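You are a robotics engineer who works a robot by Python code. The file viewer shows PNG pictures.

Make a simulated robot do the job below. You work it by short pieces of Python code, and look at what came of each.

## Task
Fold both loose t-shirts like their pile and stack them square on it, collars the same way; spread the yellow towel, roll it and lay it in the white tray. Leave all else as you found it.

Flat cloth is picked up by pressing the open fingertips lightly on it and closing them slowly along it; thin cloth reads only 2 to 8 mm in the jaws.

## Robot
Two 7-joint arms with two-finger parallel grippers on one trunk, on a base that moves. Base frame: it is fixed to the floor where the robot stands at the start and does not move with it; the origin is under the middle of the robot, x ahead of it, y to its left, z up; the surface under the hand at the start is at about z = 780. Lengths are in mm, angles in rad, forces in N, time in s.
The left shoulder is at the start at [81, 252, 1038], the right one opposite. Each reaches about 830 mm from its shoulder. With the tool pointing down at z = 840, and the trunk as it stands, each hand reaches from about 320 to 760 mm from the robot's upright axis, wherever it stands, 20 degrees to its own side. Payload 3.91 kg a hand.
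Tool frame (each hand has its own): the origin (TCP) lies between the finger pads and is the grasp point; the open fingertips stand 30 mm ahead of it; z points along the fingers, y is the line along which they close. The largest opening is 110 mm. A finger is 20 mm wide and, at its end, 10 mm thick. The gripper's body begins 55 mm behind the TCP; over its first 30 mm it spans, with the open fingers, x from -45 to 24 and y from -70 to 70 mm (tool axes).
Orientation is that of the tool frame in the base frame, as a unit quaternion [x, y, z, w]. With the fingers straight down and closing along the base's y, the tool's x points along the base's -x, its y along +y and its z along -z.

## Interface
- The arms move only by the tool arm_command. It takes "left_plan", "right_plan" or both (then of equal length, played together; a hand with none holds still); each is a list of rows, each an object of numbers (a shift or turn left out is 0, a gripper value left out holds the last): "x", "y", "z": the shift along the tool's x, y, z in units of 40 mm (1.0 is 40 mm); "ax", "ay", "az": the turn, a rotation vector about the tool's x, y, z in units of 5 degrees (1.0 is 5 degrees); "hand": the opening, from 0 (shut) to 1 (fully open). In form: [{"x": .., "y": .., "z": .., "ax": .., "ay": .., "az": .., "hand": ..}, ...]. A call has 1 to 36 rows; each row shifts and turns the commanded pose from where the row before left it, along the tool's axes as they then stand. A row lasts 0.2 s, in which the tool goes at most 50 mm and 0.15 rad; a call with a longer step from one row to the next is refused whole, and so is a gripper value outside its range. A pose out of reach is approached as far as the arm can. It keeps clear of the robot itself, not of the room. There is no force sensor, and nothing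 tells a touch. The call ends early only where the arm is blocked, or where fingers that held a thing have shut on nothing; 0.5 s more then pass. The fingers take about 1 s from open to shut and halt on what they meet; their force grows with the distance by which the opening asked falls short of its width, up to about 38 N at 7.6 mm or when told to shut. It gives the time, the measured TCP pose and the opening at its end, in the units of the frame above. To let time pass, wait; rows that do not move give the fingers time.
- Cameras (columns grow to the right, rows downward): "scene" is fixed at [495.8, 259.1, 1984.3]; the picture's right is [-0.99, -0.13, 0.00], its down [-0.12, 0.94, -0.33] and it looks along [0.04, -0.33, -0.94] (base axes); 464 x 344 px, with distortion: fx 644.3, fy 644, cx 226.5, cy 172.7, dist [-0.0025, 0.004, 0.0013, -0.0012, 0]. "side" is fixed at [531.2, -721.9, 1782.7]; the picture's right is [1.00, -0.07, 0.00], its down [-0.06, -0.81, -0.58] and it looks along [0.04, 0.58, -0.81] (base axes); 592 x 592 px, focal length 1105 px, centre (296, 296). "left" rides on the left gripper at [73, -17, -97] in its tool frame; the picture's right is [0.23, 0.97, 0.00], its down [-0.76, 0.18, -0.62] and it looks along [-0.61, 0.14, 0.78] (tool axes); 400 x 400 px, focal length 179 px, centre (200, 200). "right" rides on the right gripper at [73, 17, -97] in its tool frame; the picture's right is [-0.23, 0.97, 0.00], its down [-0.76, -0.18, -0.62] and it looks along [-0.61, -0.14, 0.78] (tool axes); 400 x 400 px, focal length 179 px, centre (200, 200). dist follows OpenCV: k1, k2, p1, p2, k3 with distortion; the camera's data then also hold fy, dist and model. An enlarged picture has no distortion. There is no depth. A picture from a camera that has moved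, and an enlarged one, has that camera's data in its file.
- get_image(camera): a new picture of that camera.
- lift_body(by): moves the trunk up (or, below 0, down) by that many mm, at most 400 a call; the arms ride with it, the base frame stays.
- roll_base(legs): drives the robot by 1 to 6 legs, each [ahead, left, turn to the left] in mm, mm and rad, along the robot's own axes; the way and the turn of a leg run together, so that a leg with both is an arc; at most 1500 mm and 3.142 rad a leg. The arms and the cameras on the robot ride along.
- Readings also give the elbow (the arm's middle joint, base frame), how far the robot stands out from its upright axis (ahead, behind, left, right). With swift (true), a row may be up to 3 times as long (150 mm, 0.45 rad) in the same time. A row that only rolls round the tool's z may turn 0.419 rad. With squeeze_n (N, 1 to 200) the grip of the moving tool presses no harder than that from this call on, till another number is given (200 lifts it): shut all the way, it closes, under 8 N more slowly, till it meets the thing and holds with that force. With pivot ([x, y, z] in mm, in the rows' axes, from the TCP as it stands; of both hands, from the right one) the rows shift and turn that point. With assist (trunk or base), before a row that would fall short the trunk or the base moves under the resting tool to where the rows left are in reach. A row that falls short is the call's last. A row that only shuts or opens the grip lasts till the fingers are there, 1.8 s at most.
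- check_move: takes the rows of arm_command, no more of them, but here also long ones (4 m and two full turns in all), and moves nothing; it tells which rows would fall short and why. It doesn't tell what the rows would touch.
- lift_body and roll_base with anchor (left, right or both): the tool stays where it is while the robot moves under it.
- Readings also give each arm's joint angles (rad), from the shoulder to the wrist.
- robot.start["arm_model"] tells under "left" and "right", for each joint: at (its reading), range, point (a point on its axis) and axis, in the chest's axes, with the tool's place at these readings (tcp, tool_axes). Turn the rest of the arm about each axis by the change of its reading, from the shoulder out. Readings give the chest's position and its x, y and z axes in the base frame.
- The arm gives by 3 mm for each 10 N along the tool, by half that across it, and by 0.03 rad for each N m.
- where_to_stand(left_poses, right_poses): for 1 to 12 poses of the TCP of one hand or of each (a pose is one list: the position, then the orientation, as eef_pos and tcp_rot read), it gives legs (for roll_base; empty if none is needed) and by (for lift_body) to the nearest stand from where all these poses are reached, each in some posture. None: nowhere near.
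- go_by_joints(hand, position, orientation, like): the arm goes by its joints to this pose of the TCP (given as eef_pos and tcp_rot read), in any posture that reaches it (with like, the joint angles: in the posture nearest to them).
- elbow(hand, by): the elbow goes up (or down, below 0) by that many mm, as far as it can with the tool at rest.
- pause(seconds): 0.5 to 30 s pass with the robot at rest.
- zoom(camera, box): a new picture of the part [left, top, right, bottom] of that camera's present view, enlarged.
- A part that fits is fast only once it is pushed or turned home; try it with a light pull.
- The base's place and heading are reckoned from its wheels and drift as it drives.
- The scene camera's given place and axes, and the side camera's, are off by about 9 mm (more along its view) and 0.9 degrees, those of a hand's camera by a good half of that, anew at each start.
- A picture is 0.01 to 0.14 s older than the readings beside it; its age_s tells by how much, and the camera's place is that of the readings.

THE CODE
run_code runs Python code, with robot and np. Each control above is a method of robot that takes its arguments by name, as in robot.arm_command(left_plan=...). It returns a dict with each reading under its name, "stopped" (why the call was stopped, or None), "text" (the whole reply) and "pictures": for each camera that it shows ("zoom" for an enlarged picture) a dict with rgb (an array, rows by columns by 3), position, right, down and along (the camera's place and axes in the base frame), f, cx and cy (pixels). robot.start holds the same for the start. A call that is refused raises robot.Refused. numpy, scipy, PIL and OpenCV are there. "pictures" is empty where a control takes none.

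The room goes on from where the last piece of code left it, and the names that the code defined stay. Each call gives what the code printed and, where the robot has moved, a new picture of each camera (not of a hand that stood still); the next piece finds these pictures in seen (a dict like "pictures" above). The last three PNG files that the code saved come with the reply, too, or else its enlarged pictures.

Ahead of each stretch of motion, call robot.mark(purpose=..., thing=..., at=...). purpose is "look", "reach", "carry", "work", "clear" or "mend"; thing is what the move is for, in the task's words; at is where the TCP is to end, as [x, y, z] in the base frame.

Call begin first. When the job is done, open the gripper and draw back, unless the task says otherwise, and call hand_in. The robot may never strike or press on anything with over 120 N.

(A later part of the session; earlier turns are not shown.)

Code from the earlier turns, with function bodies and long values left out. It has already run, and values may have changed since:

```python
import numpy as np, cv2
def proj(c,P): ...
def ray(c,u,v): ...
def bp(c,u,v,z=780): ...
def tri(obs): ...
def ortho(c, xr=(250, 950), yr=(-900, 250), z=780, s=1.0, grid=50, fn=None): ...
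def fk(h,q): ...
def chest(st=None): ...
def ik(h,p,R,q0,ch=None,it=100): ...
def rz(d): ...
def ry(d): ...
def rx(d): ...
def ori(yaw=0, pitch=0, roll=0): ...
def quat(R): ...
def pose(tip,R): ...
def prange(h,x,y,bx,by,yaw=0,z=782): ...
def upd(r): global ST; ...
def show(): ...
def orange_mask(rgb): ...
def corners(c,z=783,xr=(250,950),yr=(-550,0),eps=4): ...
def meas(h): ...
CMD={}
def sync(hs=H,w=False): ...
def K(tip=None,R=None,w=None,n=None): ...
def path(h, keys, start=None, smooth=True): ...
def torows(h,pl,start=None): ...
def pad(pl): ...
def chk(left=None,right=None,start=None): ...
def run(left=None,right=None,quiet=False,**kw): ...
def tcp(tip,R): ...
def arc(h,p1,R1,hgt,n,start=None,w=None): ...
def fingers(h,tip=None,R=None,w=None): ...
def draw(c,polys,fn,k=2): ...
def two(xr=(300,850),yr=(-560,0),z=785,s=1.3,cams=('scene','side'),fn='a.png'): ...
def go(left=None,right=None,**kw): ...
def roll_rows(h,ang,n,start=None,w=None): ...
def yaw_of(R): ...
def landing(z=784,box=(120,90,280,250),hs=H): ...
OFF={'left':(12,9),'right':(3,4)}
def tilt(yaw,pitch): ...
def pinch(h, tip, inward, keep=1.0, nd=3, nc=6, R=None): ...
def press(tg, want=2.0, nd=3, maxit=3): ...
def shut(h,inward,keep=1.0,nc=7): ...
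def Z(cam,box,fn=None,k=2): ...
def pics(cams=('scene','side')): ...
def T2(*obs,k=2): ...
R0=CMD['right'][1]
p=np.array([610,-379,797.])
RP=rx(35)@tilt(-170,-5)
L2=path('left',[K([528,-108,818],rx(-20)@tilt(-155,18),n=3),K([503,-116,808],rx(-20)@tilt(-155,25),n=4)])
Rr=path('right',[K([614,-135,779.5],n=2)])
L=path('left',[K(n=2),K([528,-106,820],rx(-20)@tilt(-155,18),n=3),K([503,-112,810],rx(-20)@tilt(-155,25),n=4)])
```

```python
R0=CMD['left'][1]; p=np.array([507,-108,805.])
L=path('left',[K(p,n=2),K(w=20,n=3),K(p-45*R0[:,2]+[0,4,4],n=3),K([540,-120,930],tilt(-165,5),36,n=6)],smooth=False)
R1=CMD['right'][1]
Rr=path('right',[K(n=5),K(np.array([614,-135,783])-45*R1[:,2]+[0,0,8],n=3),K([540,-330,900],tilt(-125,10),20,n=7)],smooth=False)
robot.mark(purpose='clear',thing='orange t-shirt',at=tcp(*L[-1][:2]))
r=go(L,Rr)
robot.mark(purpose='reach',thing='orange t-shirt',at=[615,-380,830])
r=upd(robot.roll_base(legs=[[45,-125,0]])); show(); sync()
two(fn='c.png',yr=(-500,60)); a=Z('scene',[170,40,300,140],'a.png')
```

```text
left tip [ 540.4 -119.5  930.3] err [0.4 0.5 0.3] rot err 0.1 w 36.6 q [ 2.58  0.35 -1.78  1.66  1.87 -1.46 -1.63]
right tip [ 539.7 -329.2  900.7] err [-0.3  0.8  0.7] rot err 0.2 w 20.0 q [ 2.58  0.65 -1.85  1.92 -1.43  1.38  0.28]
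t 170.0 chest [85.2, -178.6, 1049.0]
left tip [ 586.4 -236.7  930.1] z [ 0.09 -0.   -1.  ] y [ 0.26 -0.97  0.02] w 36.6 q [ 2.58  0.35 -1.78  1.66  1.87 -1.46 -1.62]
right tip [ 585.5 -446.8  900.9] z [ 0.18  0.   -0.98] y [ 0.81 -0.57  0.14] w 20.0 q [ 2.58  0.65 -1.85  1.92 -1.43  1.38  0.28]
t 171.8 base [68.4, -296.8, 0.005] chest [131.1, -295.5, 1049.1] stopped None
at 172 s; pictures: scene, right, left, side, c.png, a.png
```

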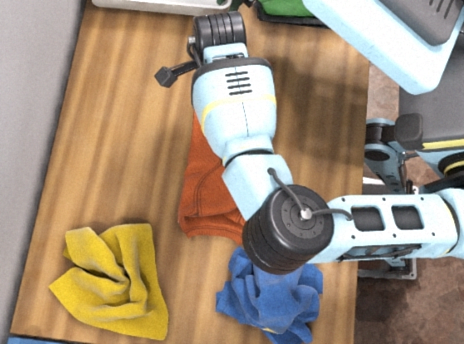

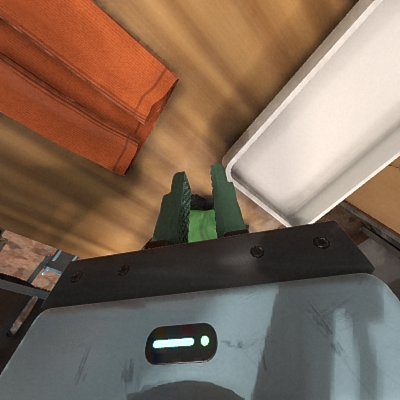

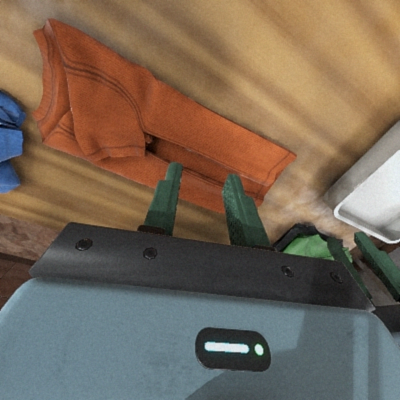

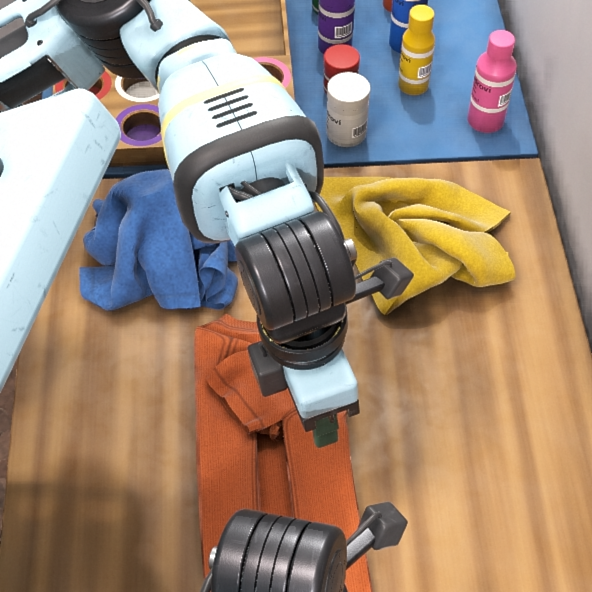

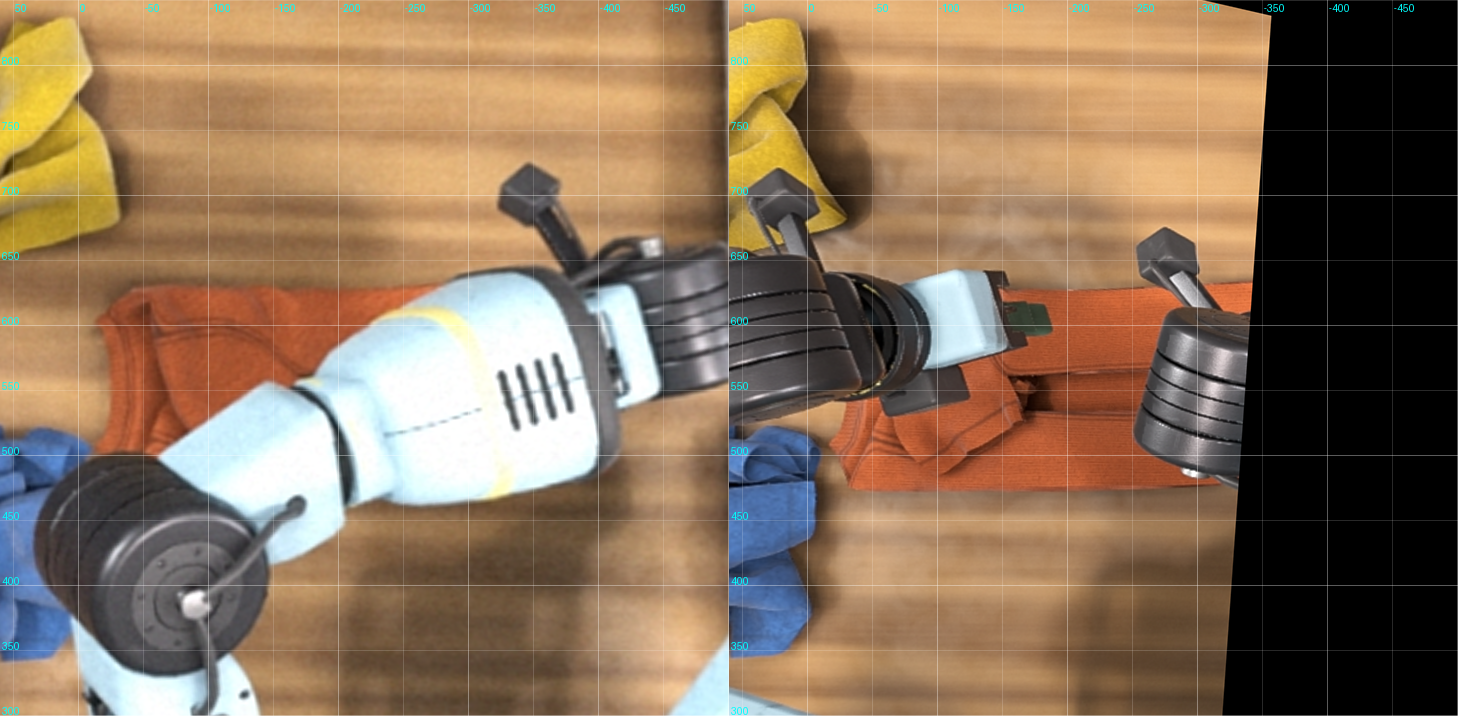

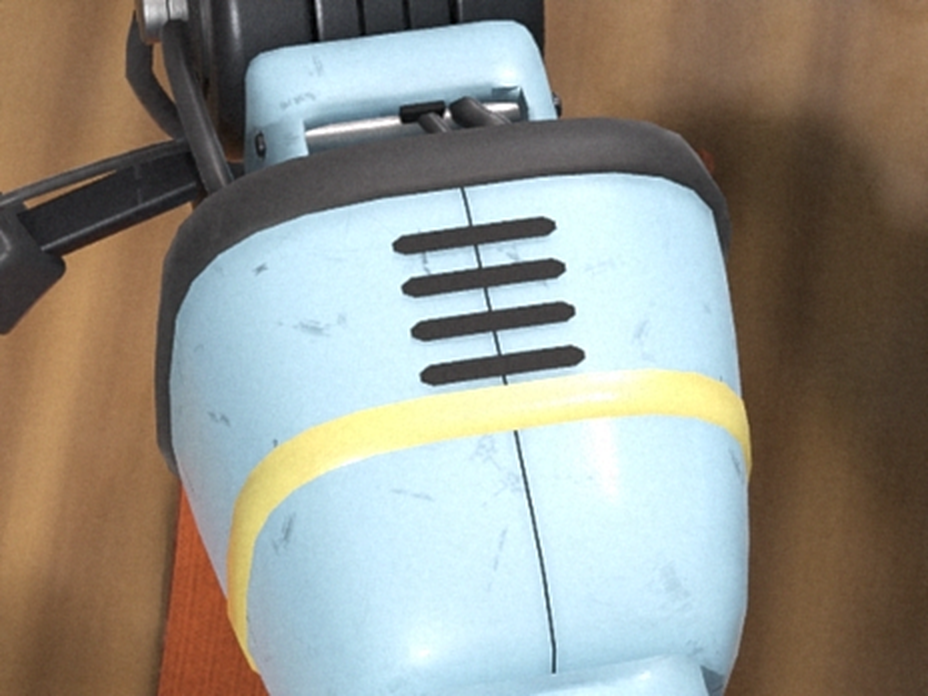

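```python
zl=Z('left',[20,0,320,300]); zr=Z('right',[0,0,220,220],'b.png')
two(xr=(430,680),yr=(-460,20),cams=(zl,zr),s=1.7,fn='a.png',z=783)
RL=tilt(-180,-5);RR=tilt(0,22)
L=path('left',[K([615,-300,900],tilt(-175,0),36,n=8),K([617,-376,830],RL,n=9),K([617,-378,803],n=2)])
Rr=path('right',[K([510,-420,890],tilt(-60,18),36,n=9),K([492,-382,830],RR,n=8),K([495,-378,800],n=2)])
_=chk(L,Rr)
```

```text
check: every row is in reach
at 172 s; pictures: scene, side, b.png, a.png
```

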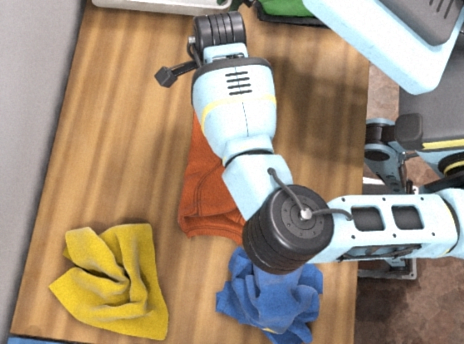

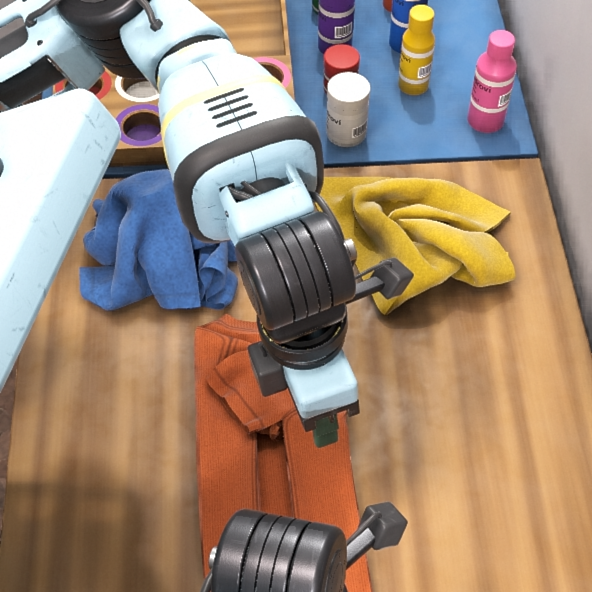

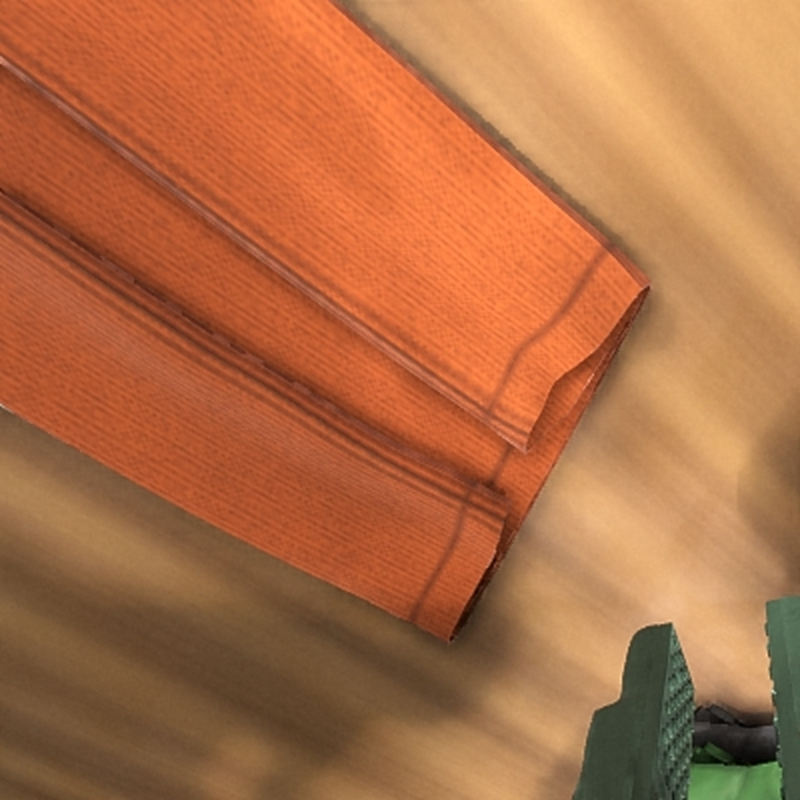

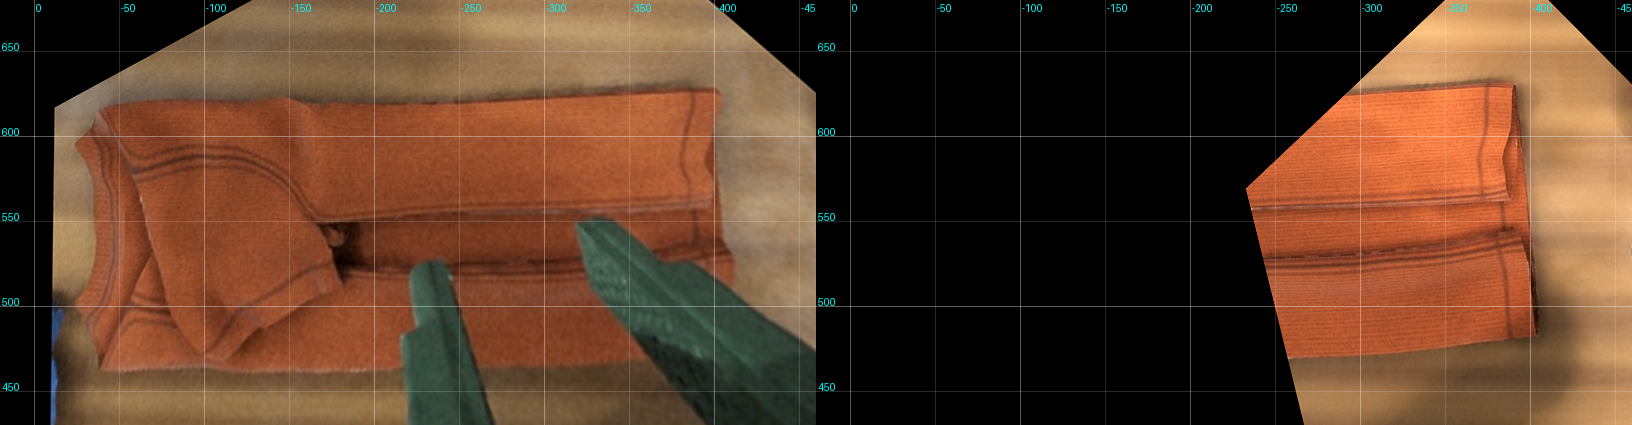

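```python
L=path('left',[K([612,-300,900],tilt(-175,0),36,n=8),K([611,-374,830],RL,n=9),K([611,-375,803],n=2)])
Rr=path('right',[K([510,-420,890],tilt(-60,18),36,n=9),K([492,-382,830],RR,n=8),K([495,-380,800],n=2)])
r=go(L,Rr); OFF['left']=(5,8); landing(z=784)
```

```text
left tip [ 610.9 -375.9  802.8] err [-0.1 -0.9 -0.2] rot err 0.3 w 36.6 q [ 2.26 -0.13 -1.79  1.03  1.86 -1.46 -2.03]
right tip [ 494.8 -381.2  799.3] err [-0.2 -1.2 -0.7] rot err 0.2 w 37.0 q [ 2.48  0.43 -2.    2.31 -1.93  1.28 -1.19]
t 176.1 chest [131.9, -296.4, 1048.5]
at 176 s; pictures: scene, right, left, side, a.png, b.png
```

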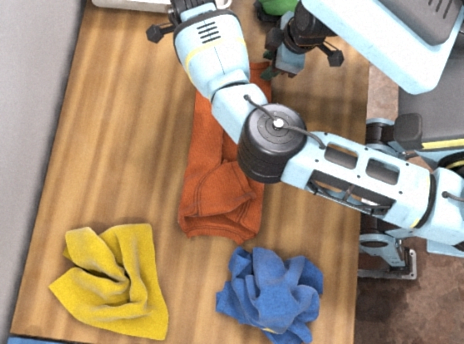

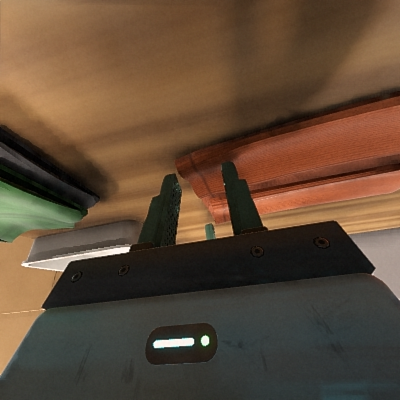

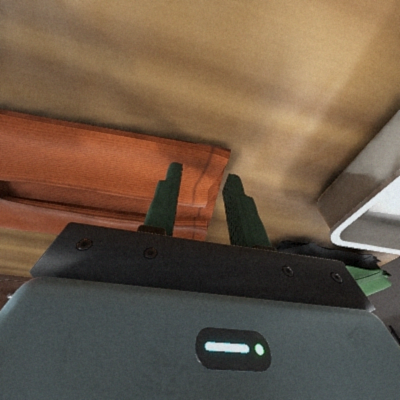

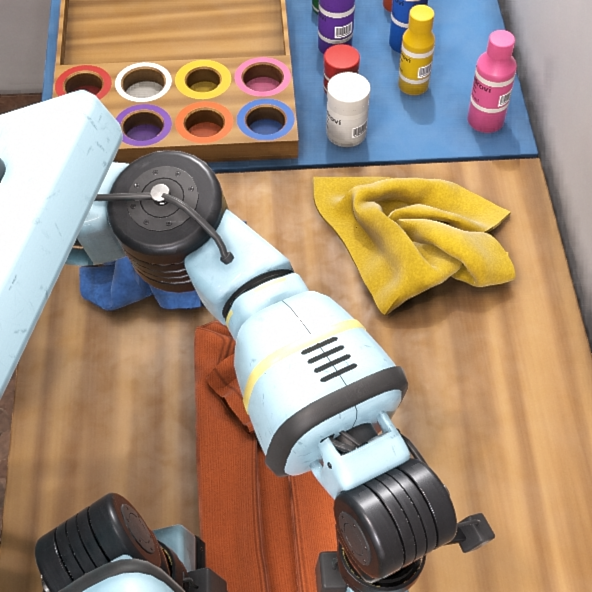

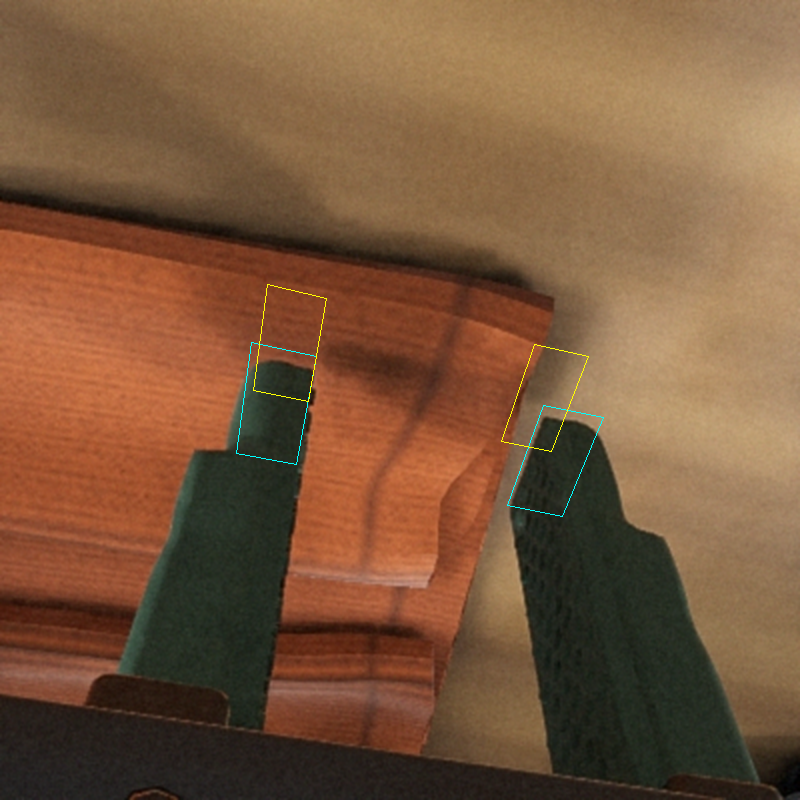

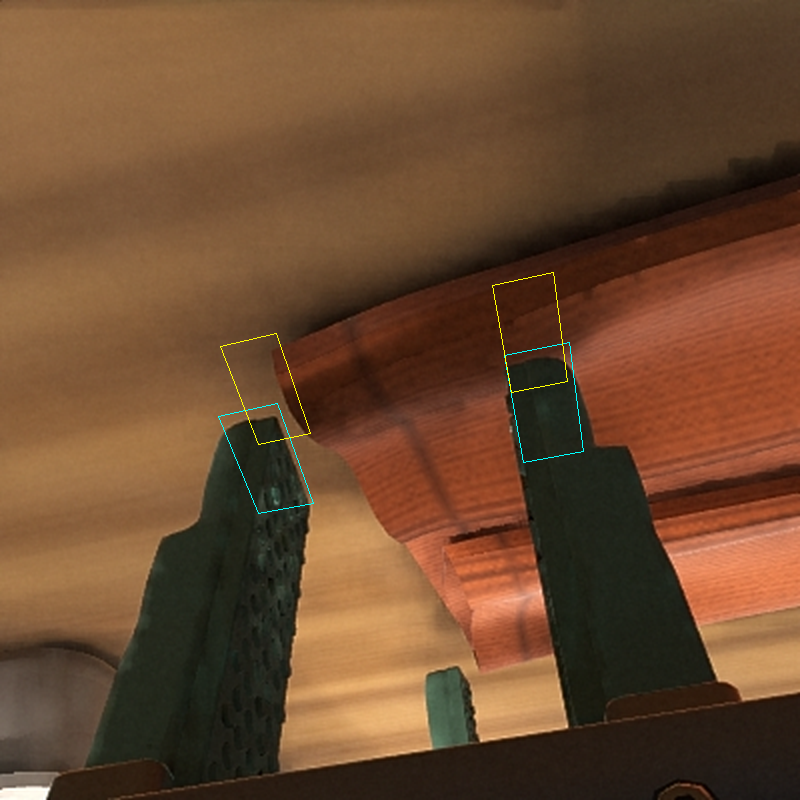

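```python
robot.mark(purpose='work',thing='orange t-shirt',at=[611,-355,812])
press({'left':[611,-370,780.5],'right':[501,-375,779.5]})
r=go(shut('left',[0,1],0.7),shut('right',[0,1],0.7))
a=Z('left',[100,70,300,270],'a.png');b=Z('right',[100,70,300,270],'b.png')
```

```text
held back {'left': np.float64(3.7), 'right': np.float64(3.0)} {'left': np.float64(784.2), 'right': np.float64(782.5)}
left tip [ 610.9 -361.1  784.6] err [-0.1 -2.3  4.1] rot err 0.2 w 6.7 q [ 2.24 -0.08 -1.83  1.09  1.85 -1.41 -2.02]
right tip [ 501.4 -365.1  782.5] err [ 0.4 -1.3  3. ] rot err 0.3 w 5.2 q [ 2.43  0.38 -2.01  2.25 -1.97  1.28 -1.18]
t 179.2 chest [130.9, -296.8, 1049.0]
at 179 s; pictures: scene, right, left, side, a.png, b.png
```

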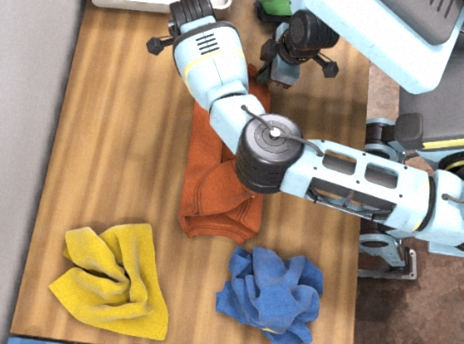

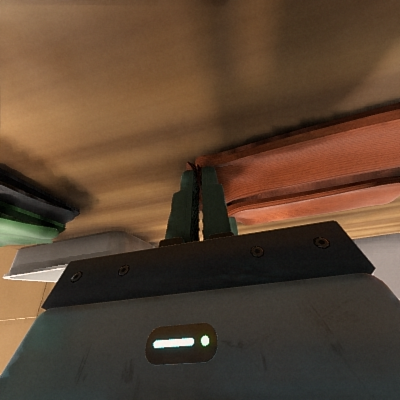

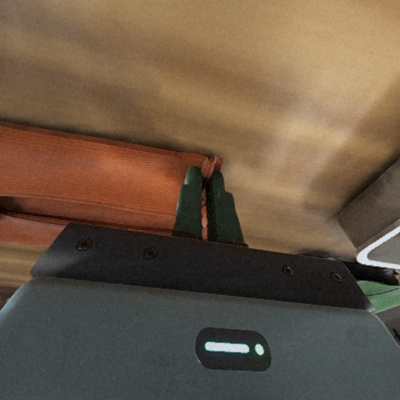

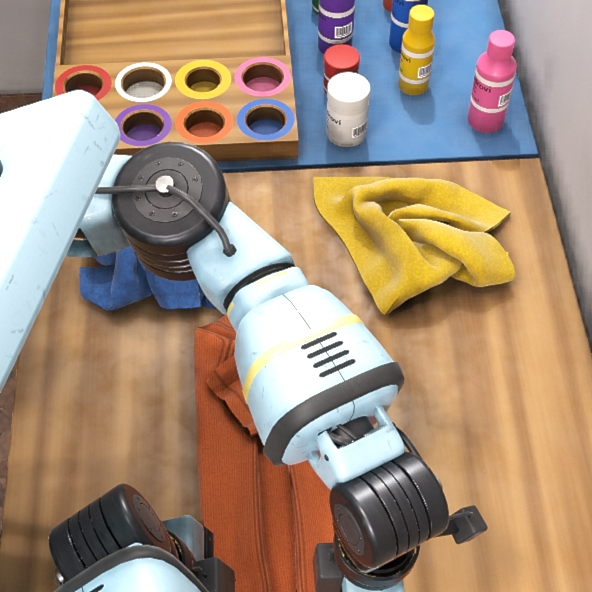

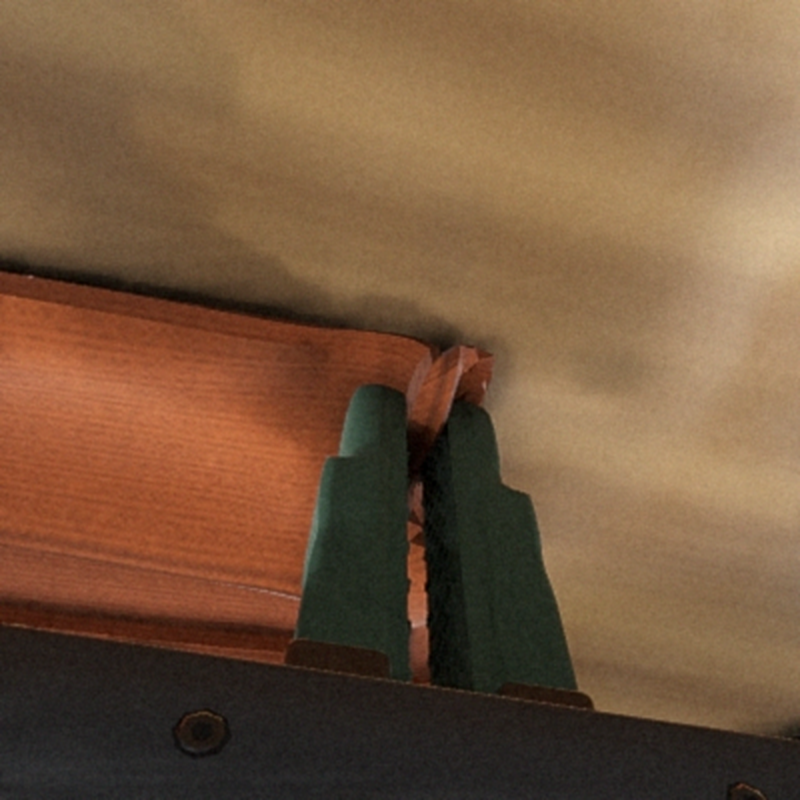

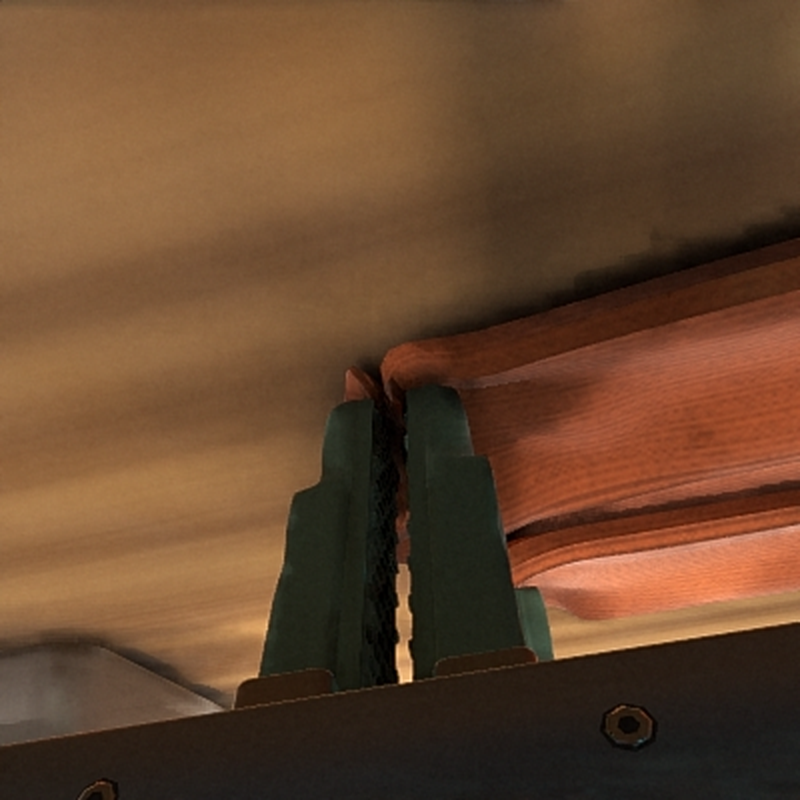

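```python
def keysL(dx,dz,R0,y0):
    return [K([dx,-405+y0,793+dz],R0,n=4),K([dx,-396+y0,835+dz],rx(-2)@R0,n=3),K([dx,-366+y0,878+dz],rx(-5)@R0,n=3),K([dx,-325+y0,903+dz],rx(-8)@R0,n=3)]
L=path('left',keysL(611,0,RL,0)); Rr=path('right',keysL(499,-3,RR,-3))
robot.mark(purpose='work',thing='orange t-shirt',at=[608,-140,840])
r=go(L,Rr)
r=upd(robot.roll_base(legs=[[-3,115,0]])); show(); sync()
a=Z('side',[170,290,470,590],'a.png');two(fn='c.png',yr=(-500,60)); b=Z('right',[0,0,400,400],'b.png')
```

```text
left tip [ 611.9 -325.4  903.2] err [ 0.9 -0.4  0.2] rot err 0.3 w 6.3 q [ 2.39  0.13 -1.67  1.27  1.96 -1.48 -2.03]
right tip [ 499.4 -328.1  899.2] err [ 0.4 -0.1 -0.8] rot err 0.2 w 4.8 q [ 2.62  0.24 -1.78  2.1  -1.56  1.49 -1.34]
t 182.2 chest [131.8, -296.4, 1048.9]
left tip [ 607.5 -209.9  902.7] z [-0.09 -0.14 -0.99] y [ 0.   -0.99  0.14] w 6.3 q [ 2.39  0.13 -1.67  1.27  1.96 -1.48 -2.03]
right tip [ 495.7 -212.9  899.2] z [ 0.37 -0.13 -0.92] y [-0.    0.99 -0.14] w 4.8 q [ 2.62  0.24 -1.78  2.1  -1.56  1.49 -1.34]
t 184.5 base [66.2, -180.2, 0.011] chest [127.6, -181.9, 1048.9] stopped None
at 184 s; pictures: scene, right, left, side, a.png, c.png, b.png
```

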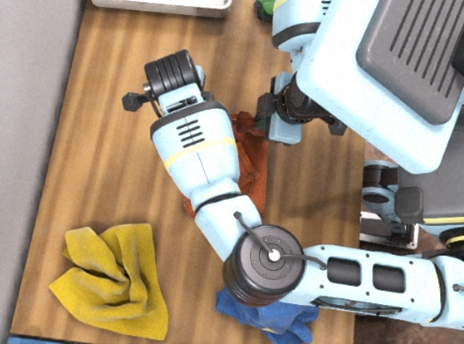

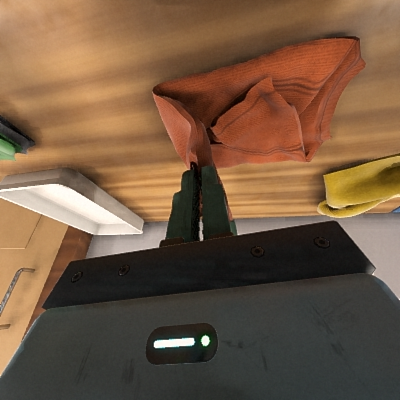

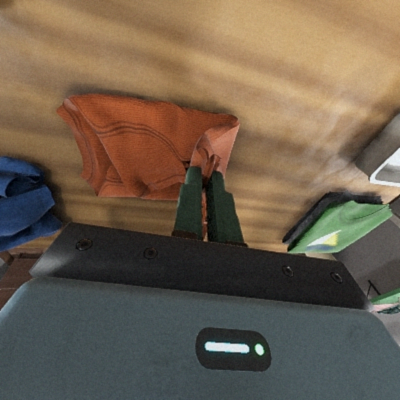

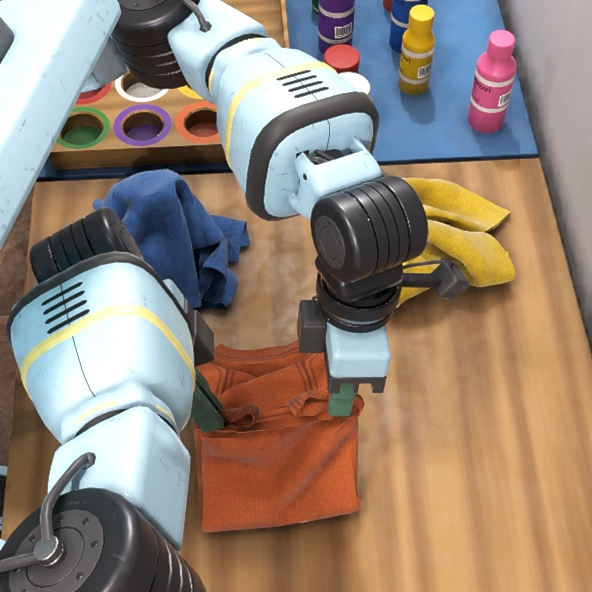

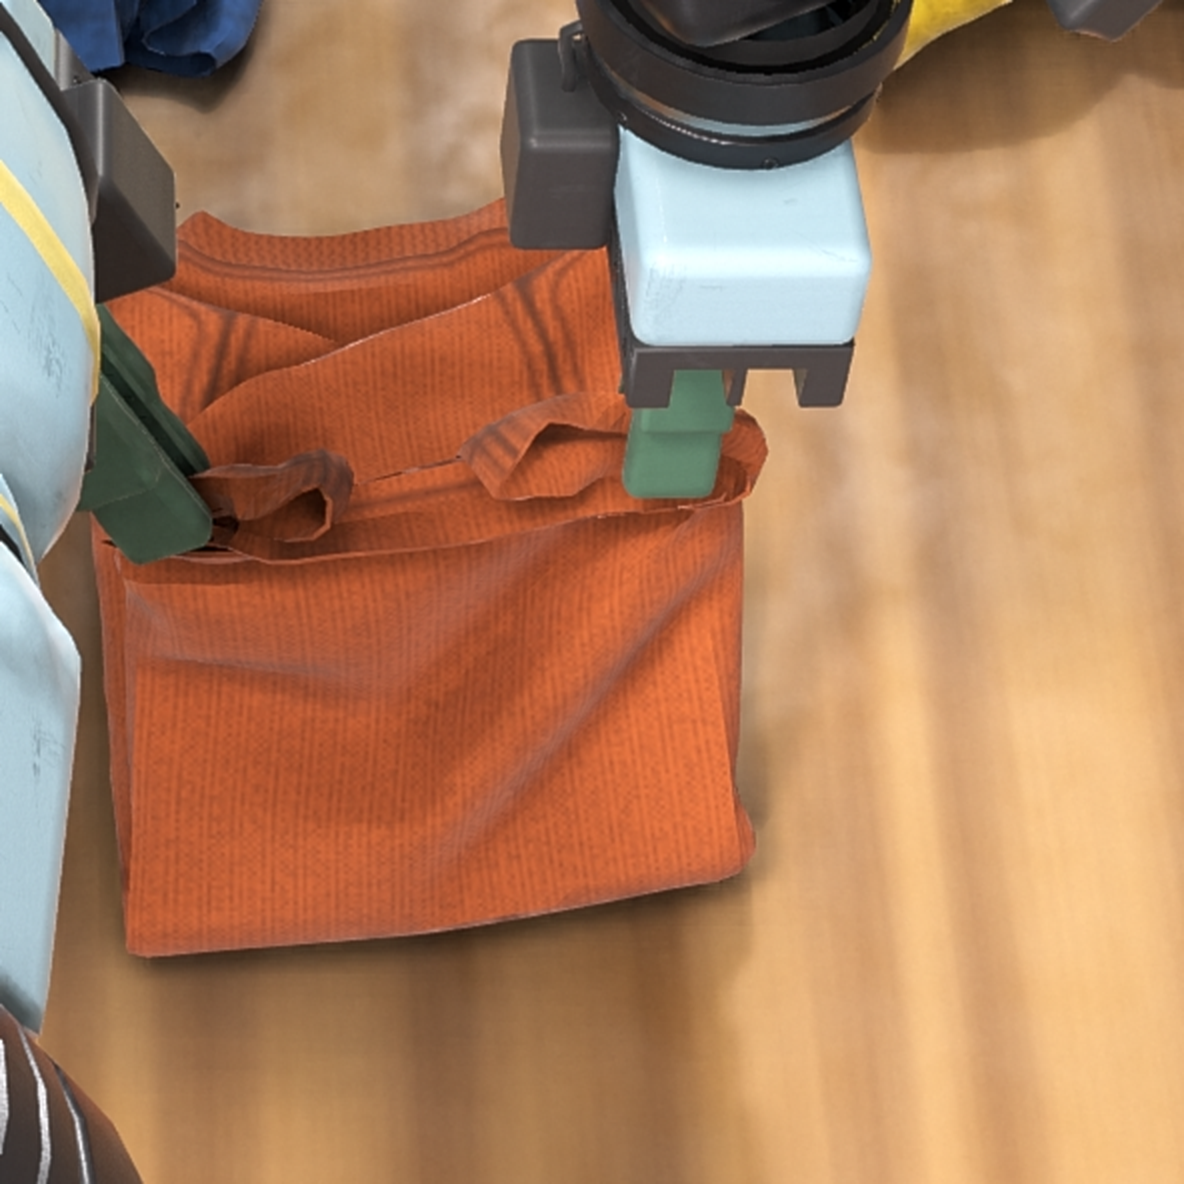

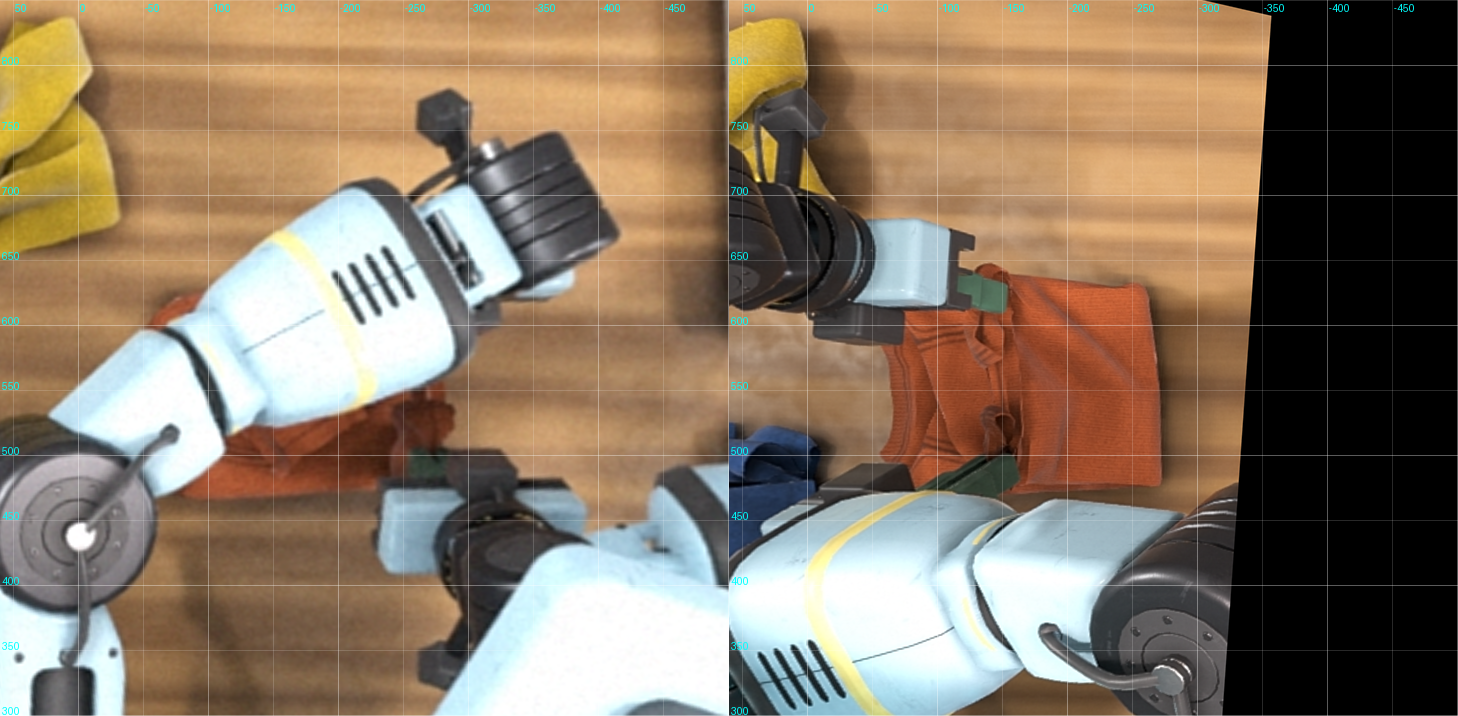

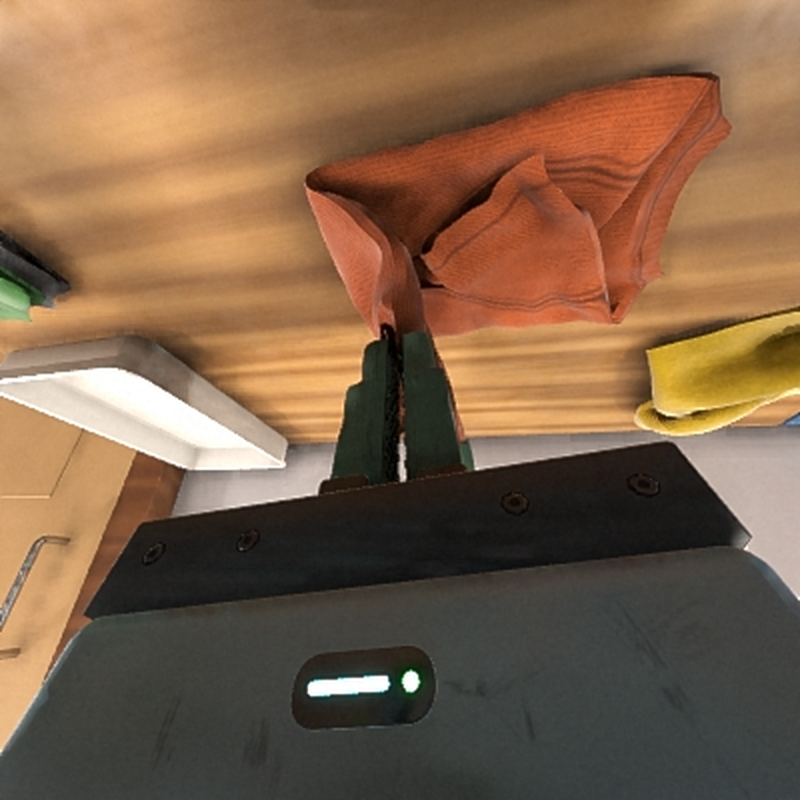

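```python
def fin(x,dz,R0,t): return [K([x,-165,872+dz],rx(-0.55*t)@R0,n=4),K([x,-135,838+dz],rx(-0.85*t)@R0,n=3),K([x,-119,812+dz],rx(-t)@R0,n=3)]
for t in (35,28,20,12):
    L=path('left',fin(604,0,RL,35)); Rr=path('right',fin(492,-3,tilt(0,18),t))
    if 'every' in chk(L,Rr)['text']: break
r=go(L,Rr)
a=Z('side',[170,290,470,590],'a.png');two(fn='c.png',yr=(-500,60)); two(xr=(430,680),yr=(-330,20),cams=('left','right'),s=2,fn='b.png',z=785)
```

```text
check: right hand would fall short: row 7, 8, 9, 10 (row 7: the arm would meet the robot's body; short by 6.0 mm and 0.017 rad; the last pose is in reach with the trunk moved by 100.0 mm; with assist the robot looks for a place from which the rows are in reach)
check: right hand would fall short: row 10 (row 10: the arm would meet the robot's body; short by 7.0 mm and 0.017 rad; another posture of the arm reaches the last pose; with assist the robot looks for a place from which the rows are in reach)
check: every row is in reach
left tip [ 603.1 -119.1  811.6] err [-0.9 -0.1 -0.4] rot err 0.3 w 5.9 q [ 2.07  0.63 -1.58  1.62  1.95 -1.08 -2.32]
right tip [ 491.4 -119.1  809.4] err [-0.6 -0.1  0.4] rot err 0.4 w 4.8 q [ 2.38 -0.19 -1.84  1.66 -1.61  1.65 -1.37]
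t 187.5 chest [127.7, -182.1, 1047.3]
at 188 s; pictures: scene, right, left, side, a.png, c.png, b.png
```

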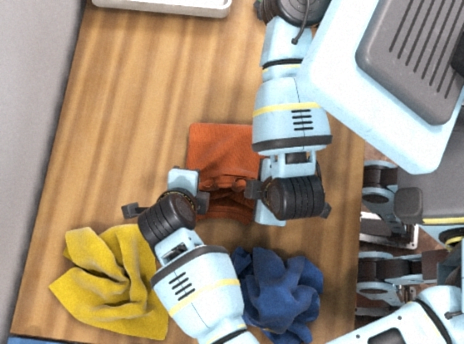

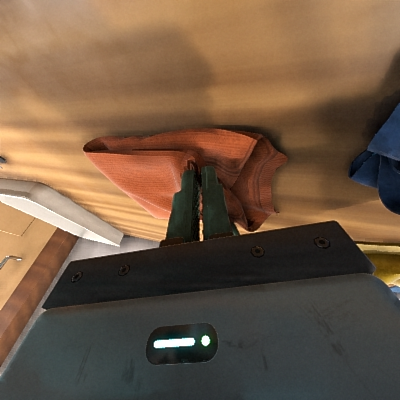

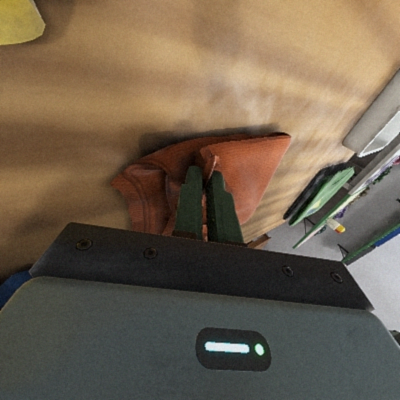

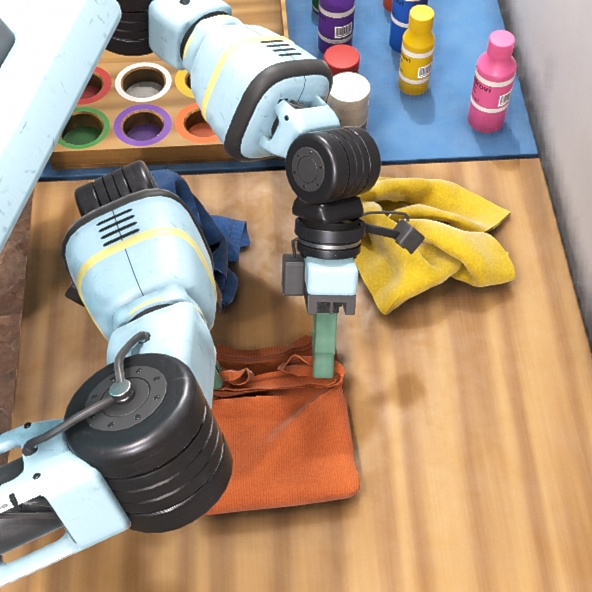

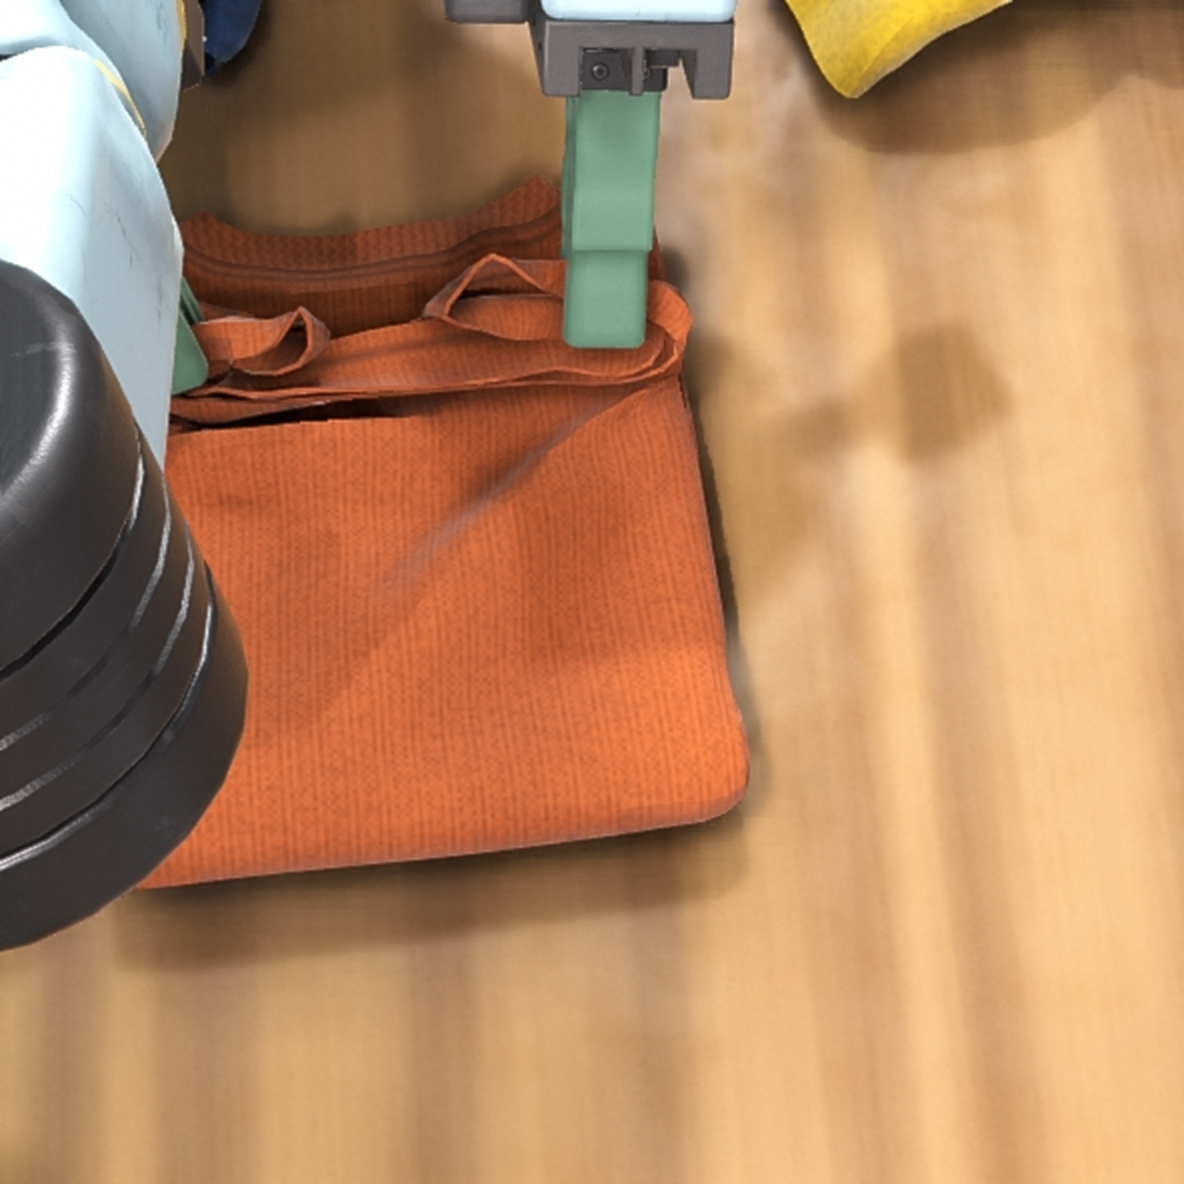

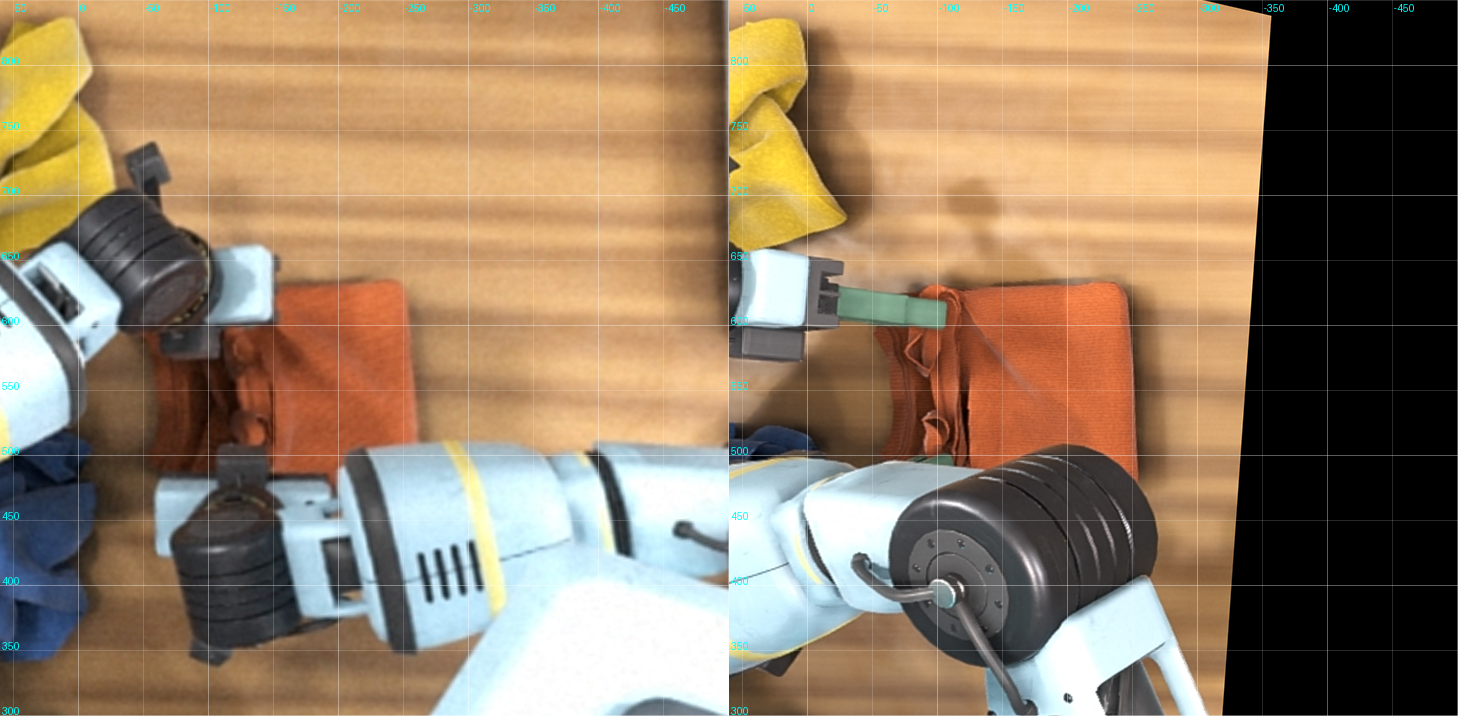

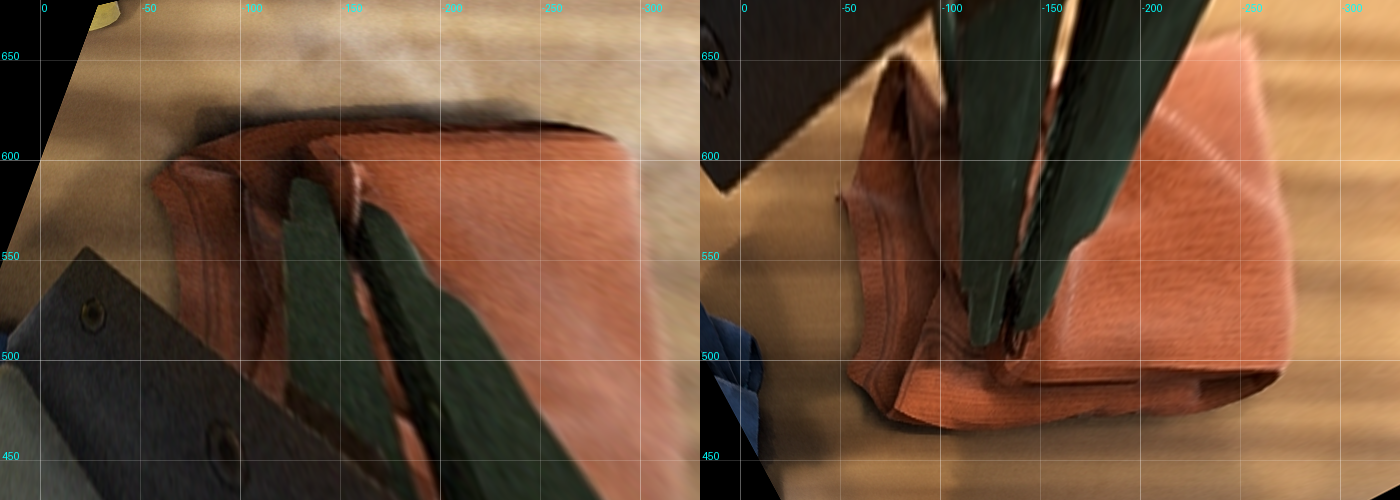

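```python
L=path('left',[K([604,-113,811],n=2),K([604,-111,812],w=24,n=3),K([604,-85,824],n=3),K([610,-80,870],rx(-20)@RL,n=3),K([618,-200,900],RL,44,n=6)],smooth=False)
Rr=path('right',[K([492,-113,808],rx(-17)@tilt(0,18),n=2),K([492,-111,809],w=24,n=3),K([492,-85,821],rx(-8)@tilt(0,18),n=3),K([488,-85,870],rx(-4)@tilt(0,18),n=3),K([482,-210,897],RR,44,n=6)],smooth=False)
robot.mark(purpose='clear',thing='orange t-shirt',at=tcp(*L[-1][:2]))
r=go(L,Rr)
a=Z('side',[170,310,400,540],'a.png');two(fn='c.png',yr=(-500,60)); two(xr=(430,680),yr=(-330,20),cams=('left','right'),s=2,fn='b.png',z=790)
```

```text
left tip [ 617.1 -199.9  900.1] err [-0.9  0.1  0.1] rot err 0.2 w 43.7 q [ 2.4   0.05 -1.7   1.16  1.91 -1.6  -2.05]
right tip [ 481.5 -210.1  897.4] err [-0.5 -0.1  0.4] rot err 0.2 w 44.0 q [ 2.48  0.33 -1.64  2.2  -1.67  1.54 -1.26]
t 191.6 chest [127.0, -182.1, 1050.1]
at 192 s; pictures: scene, right, left, side, a.png, c.png, b.png
```

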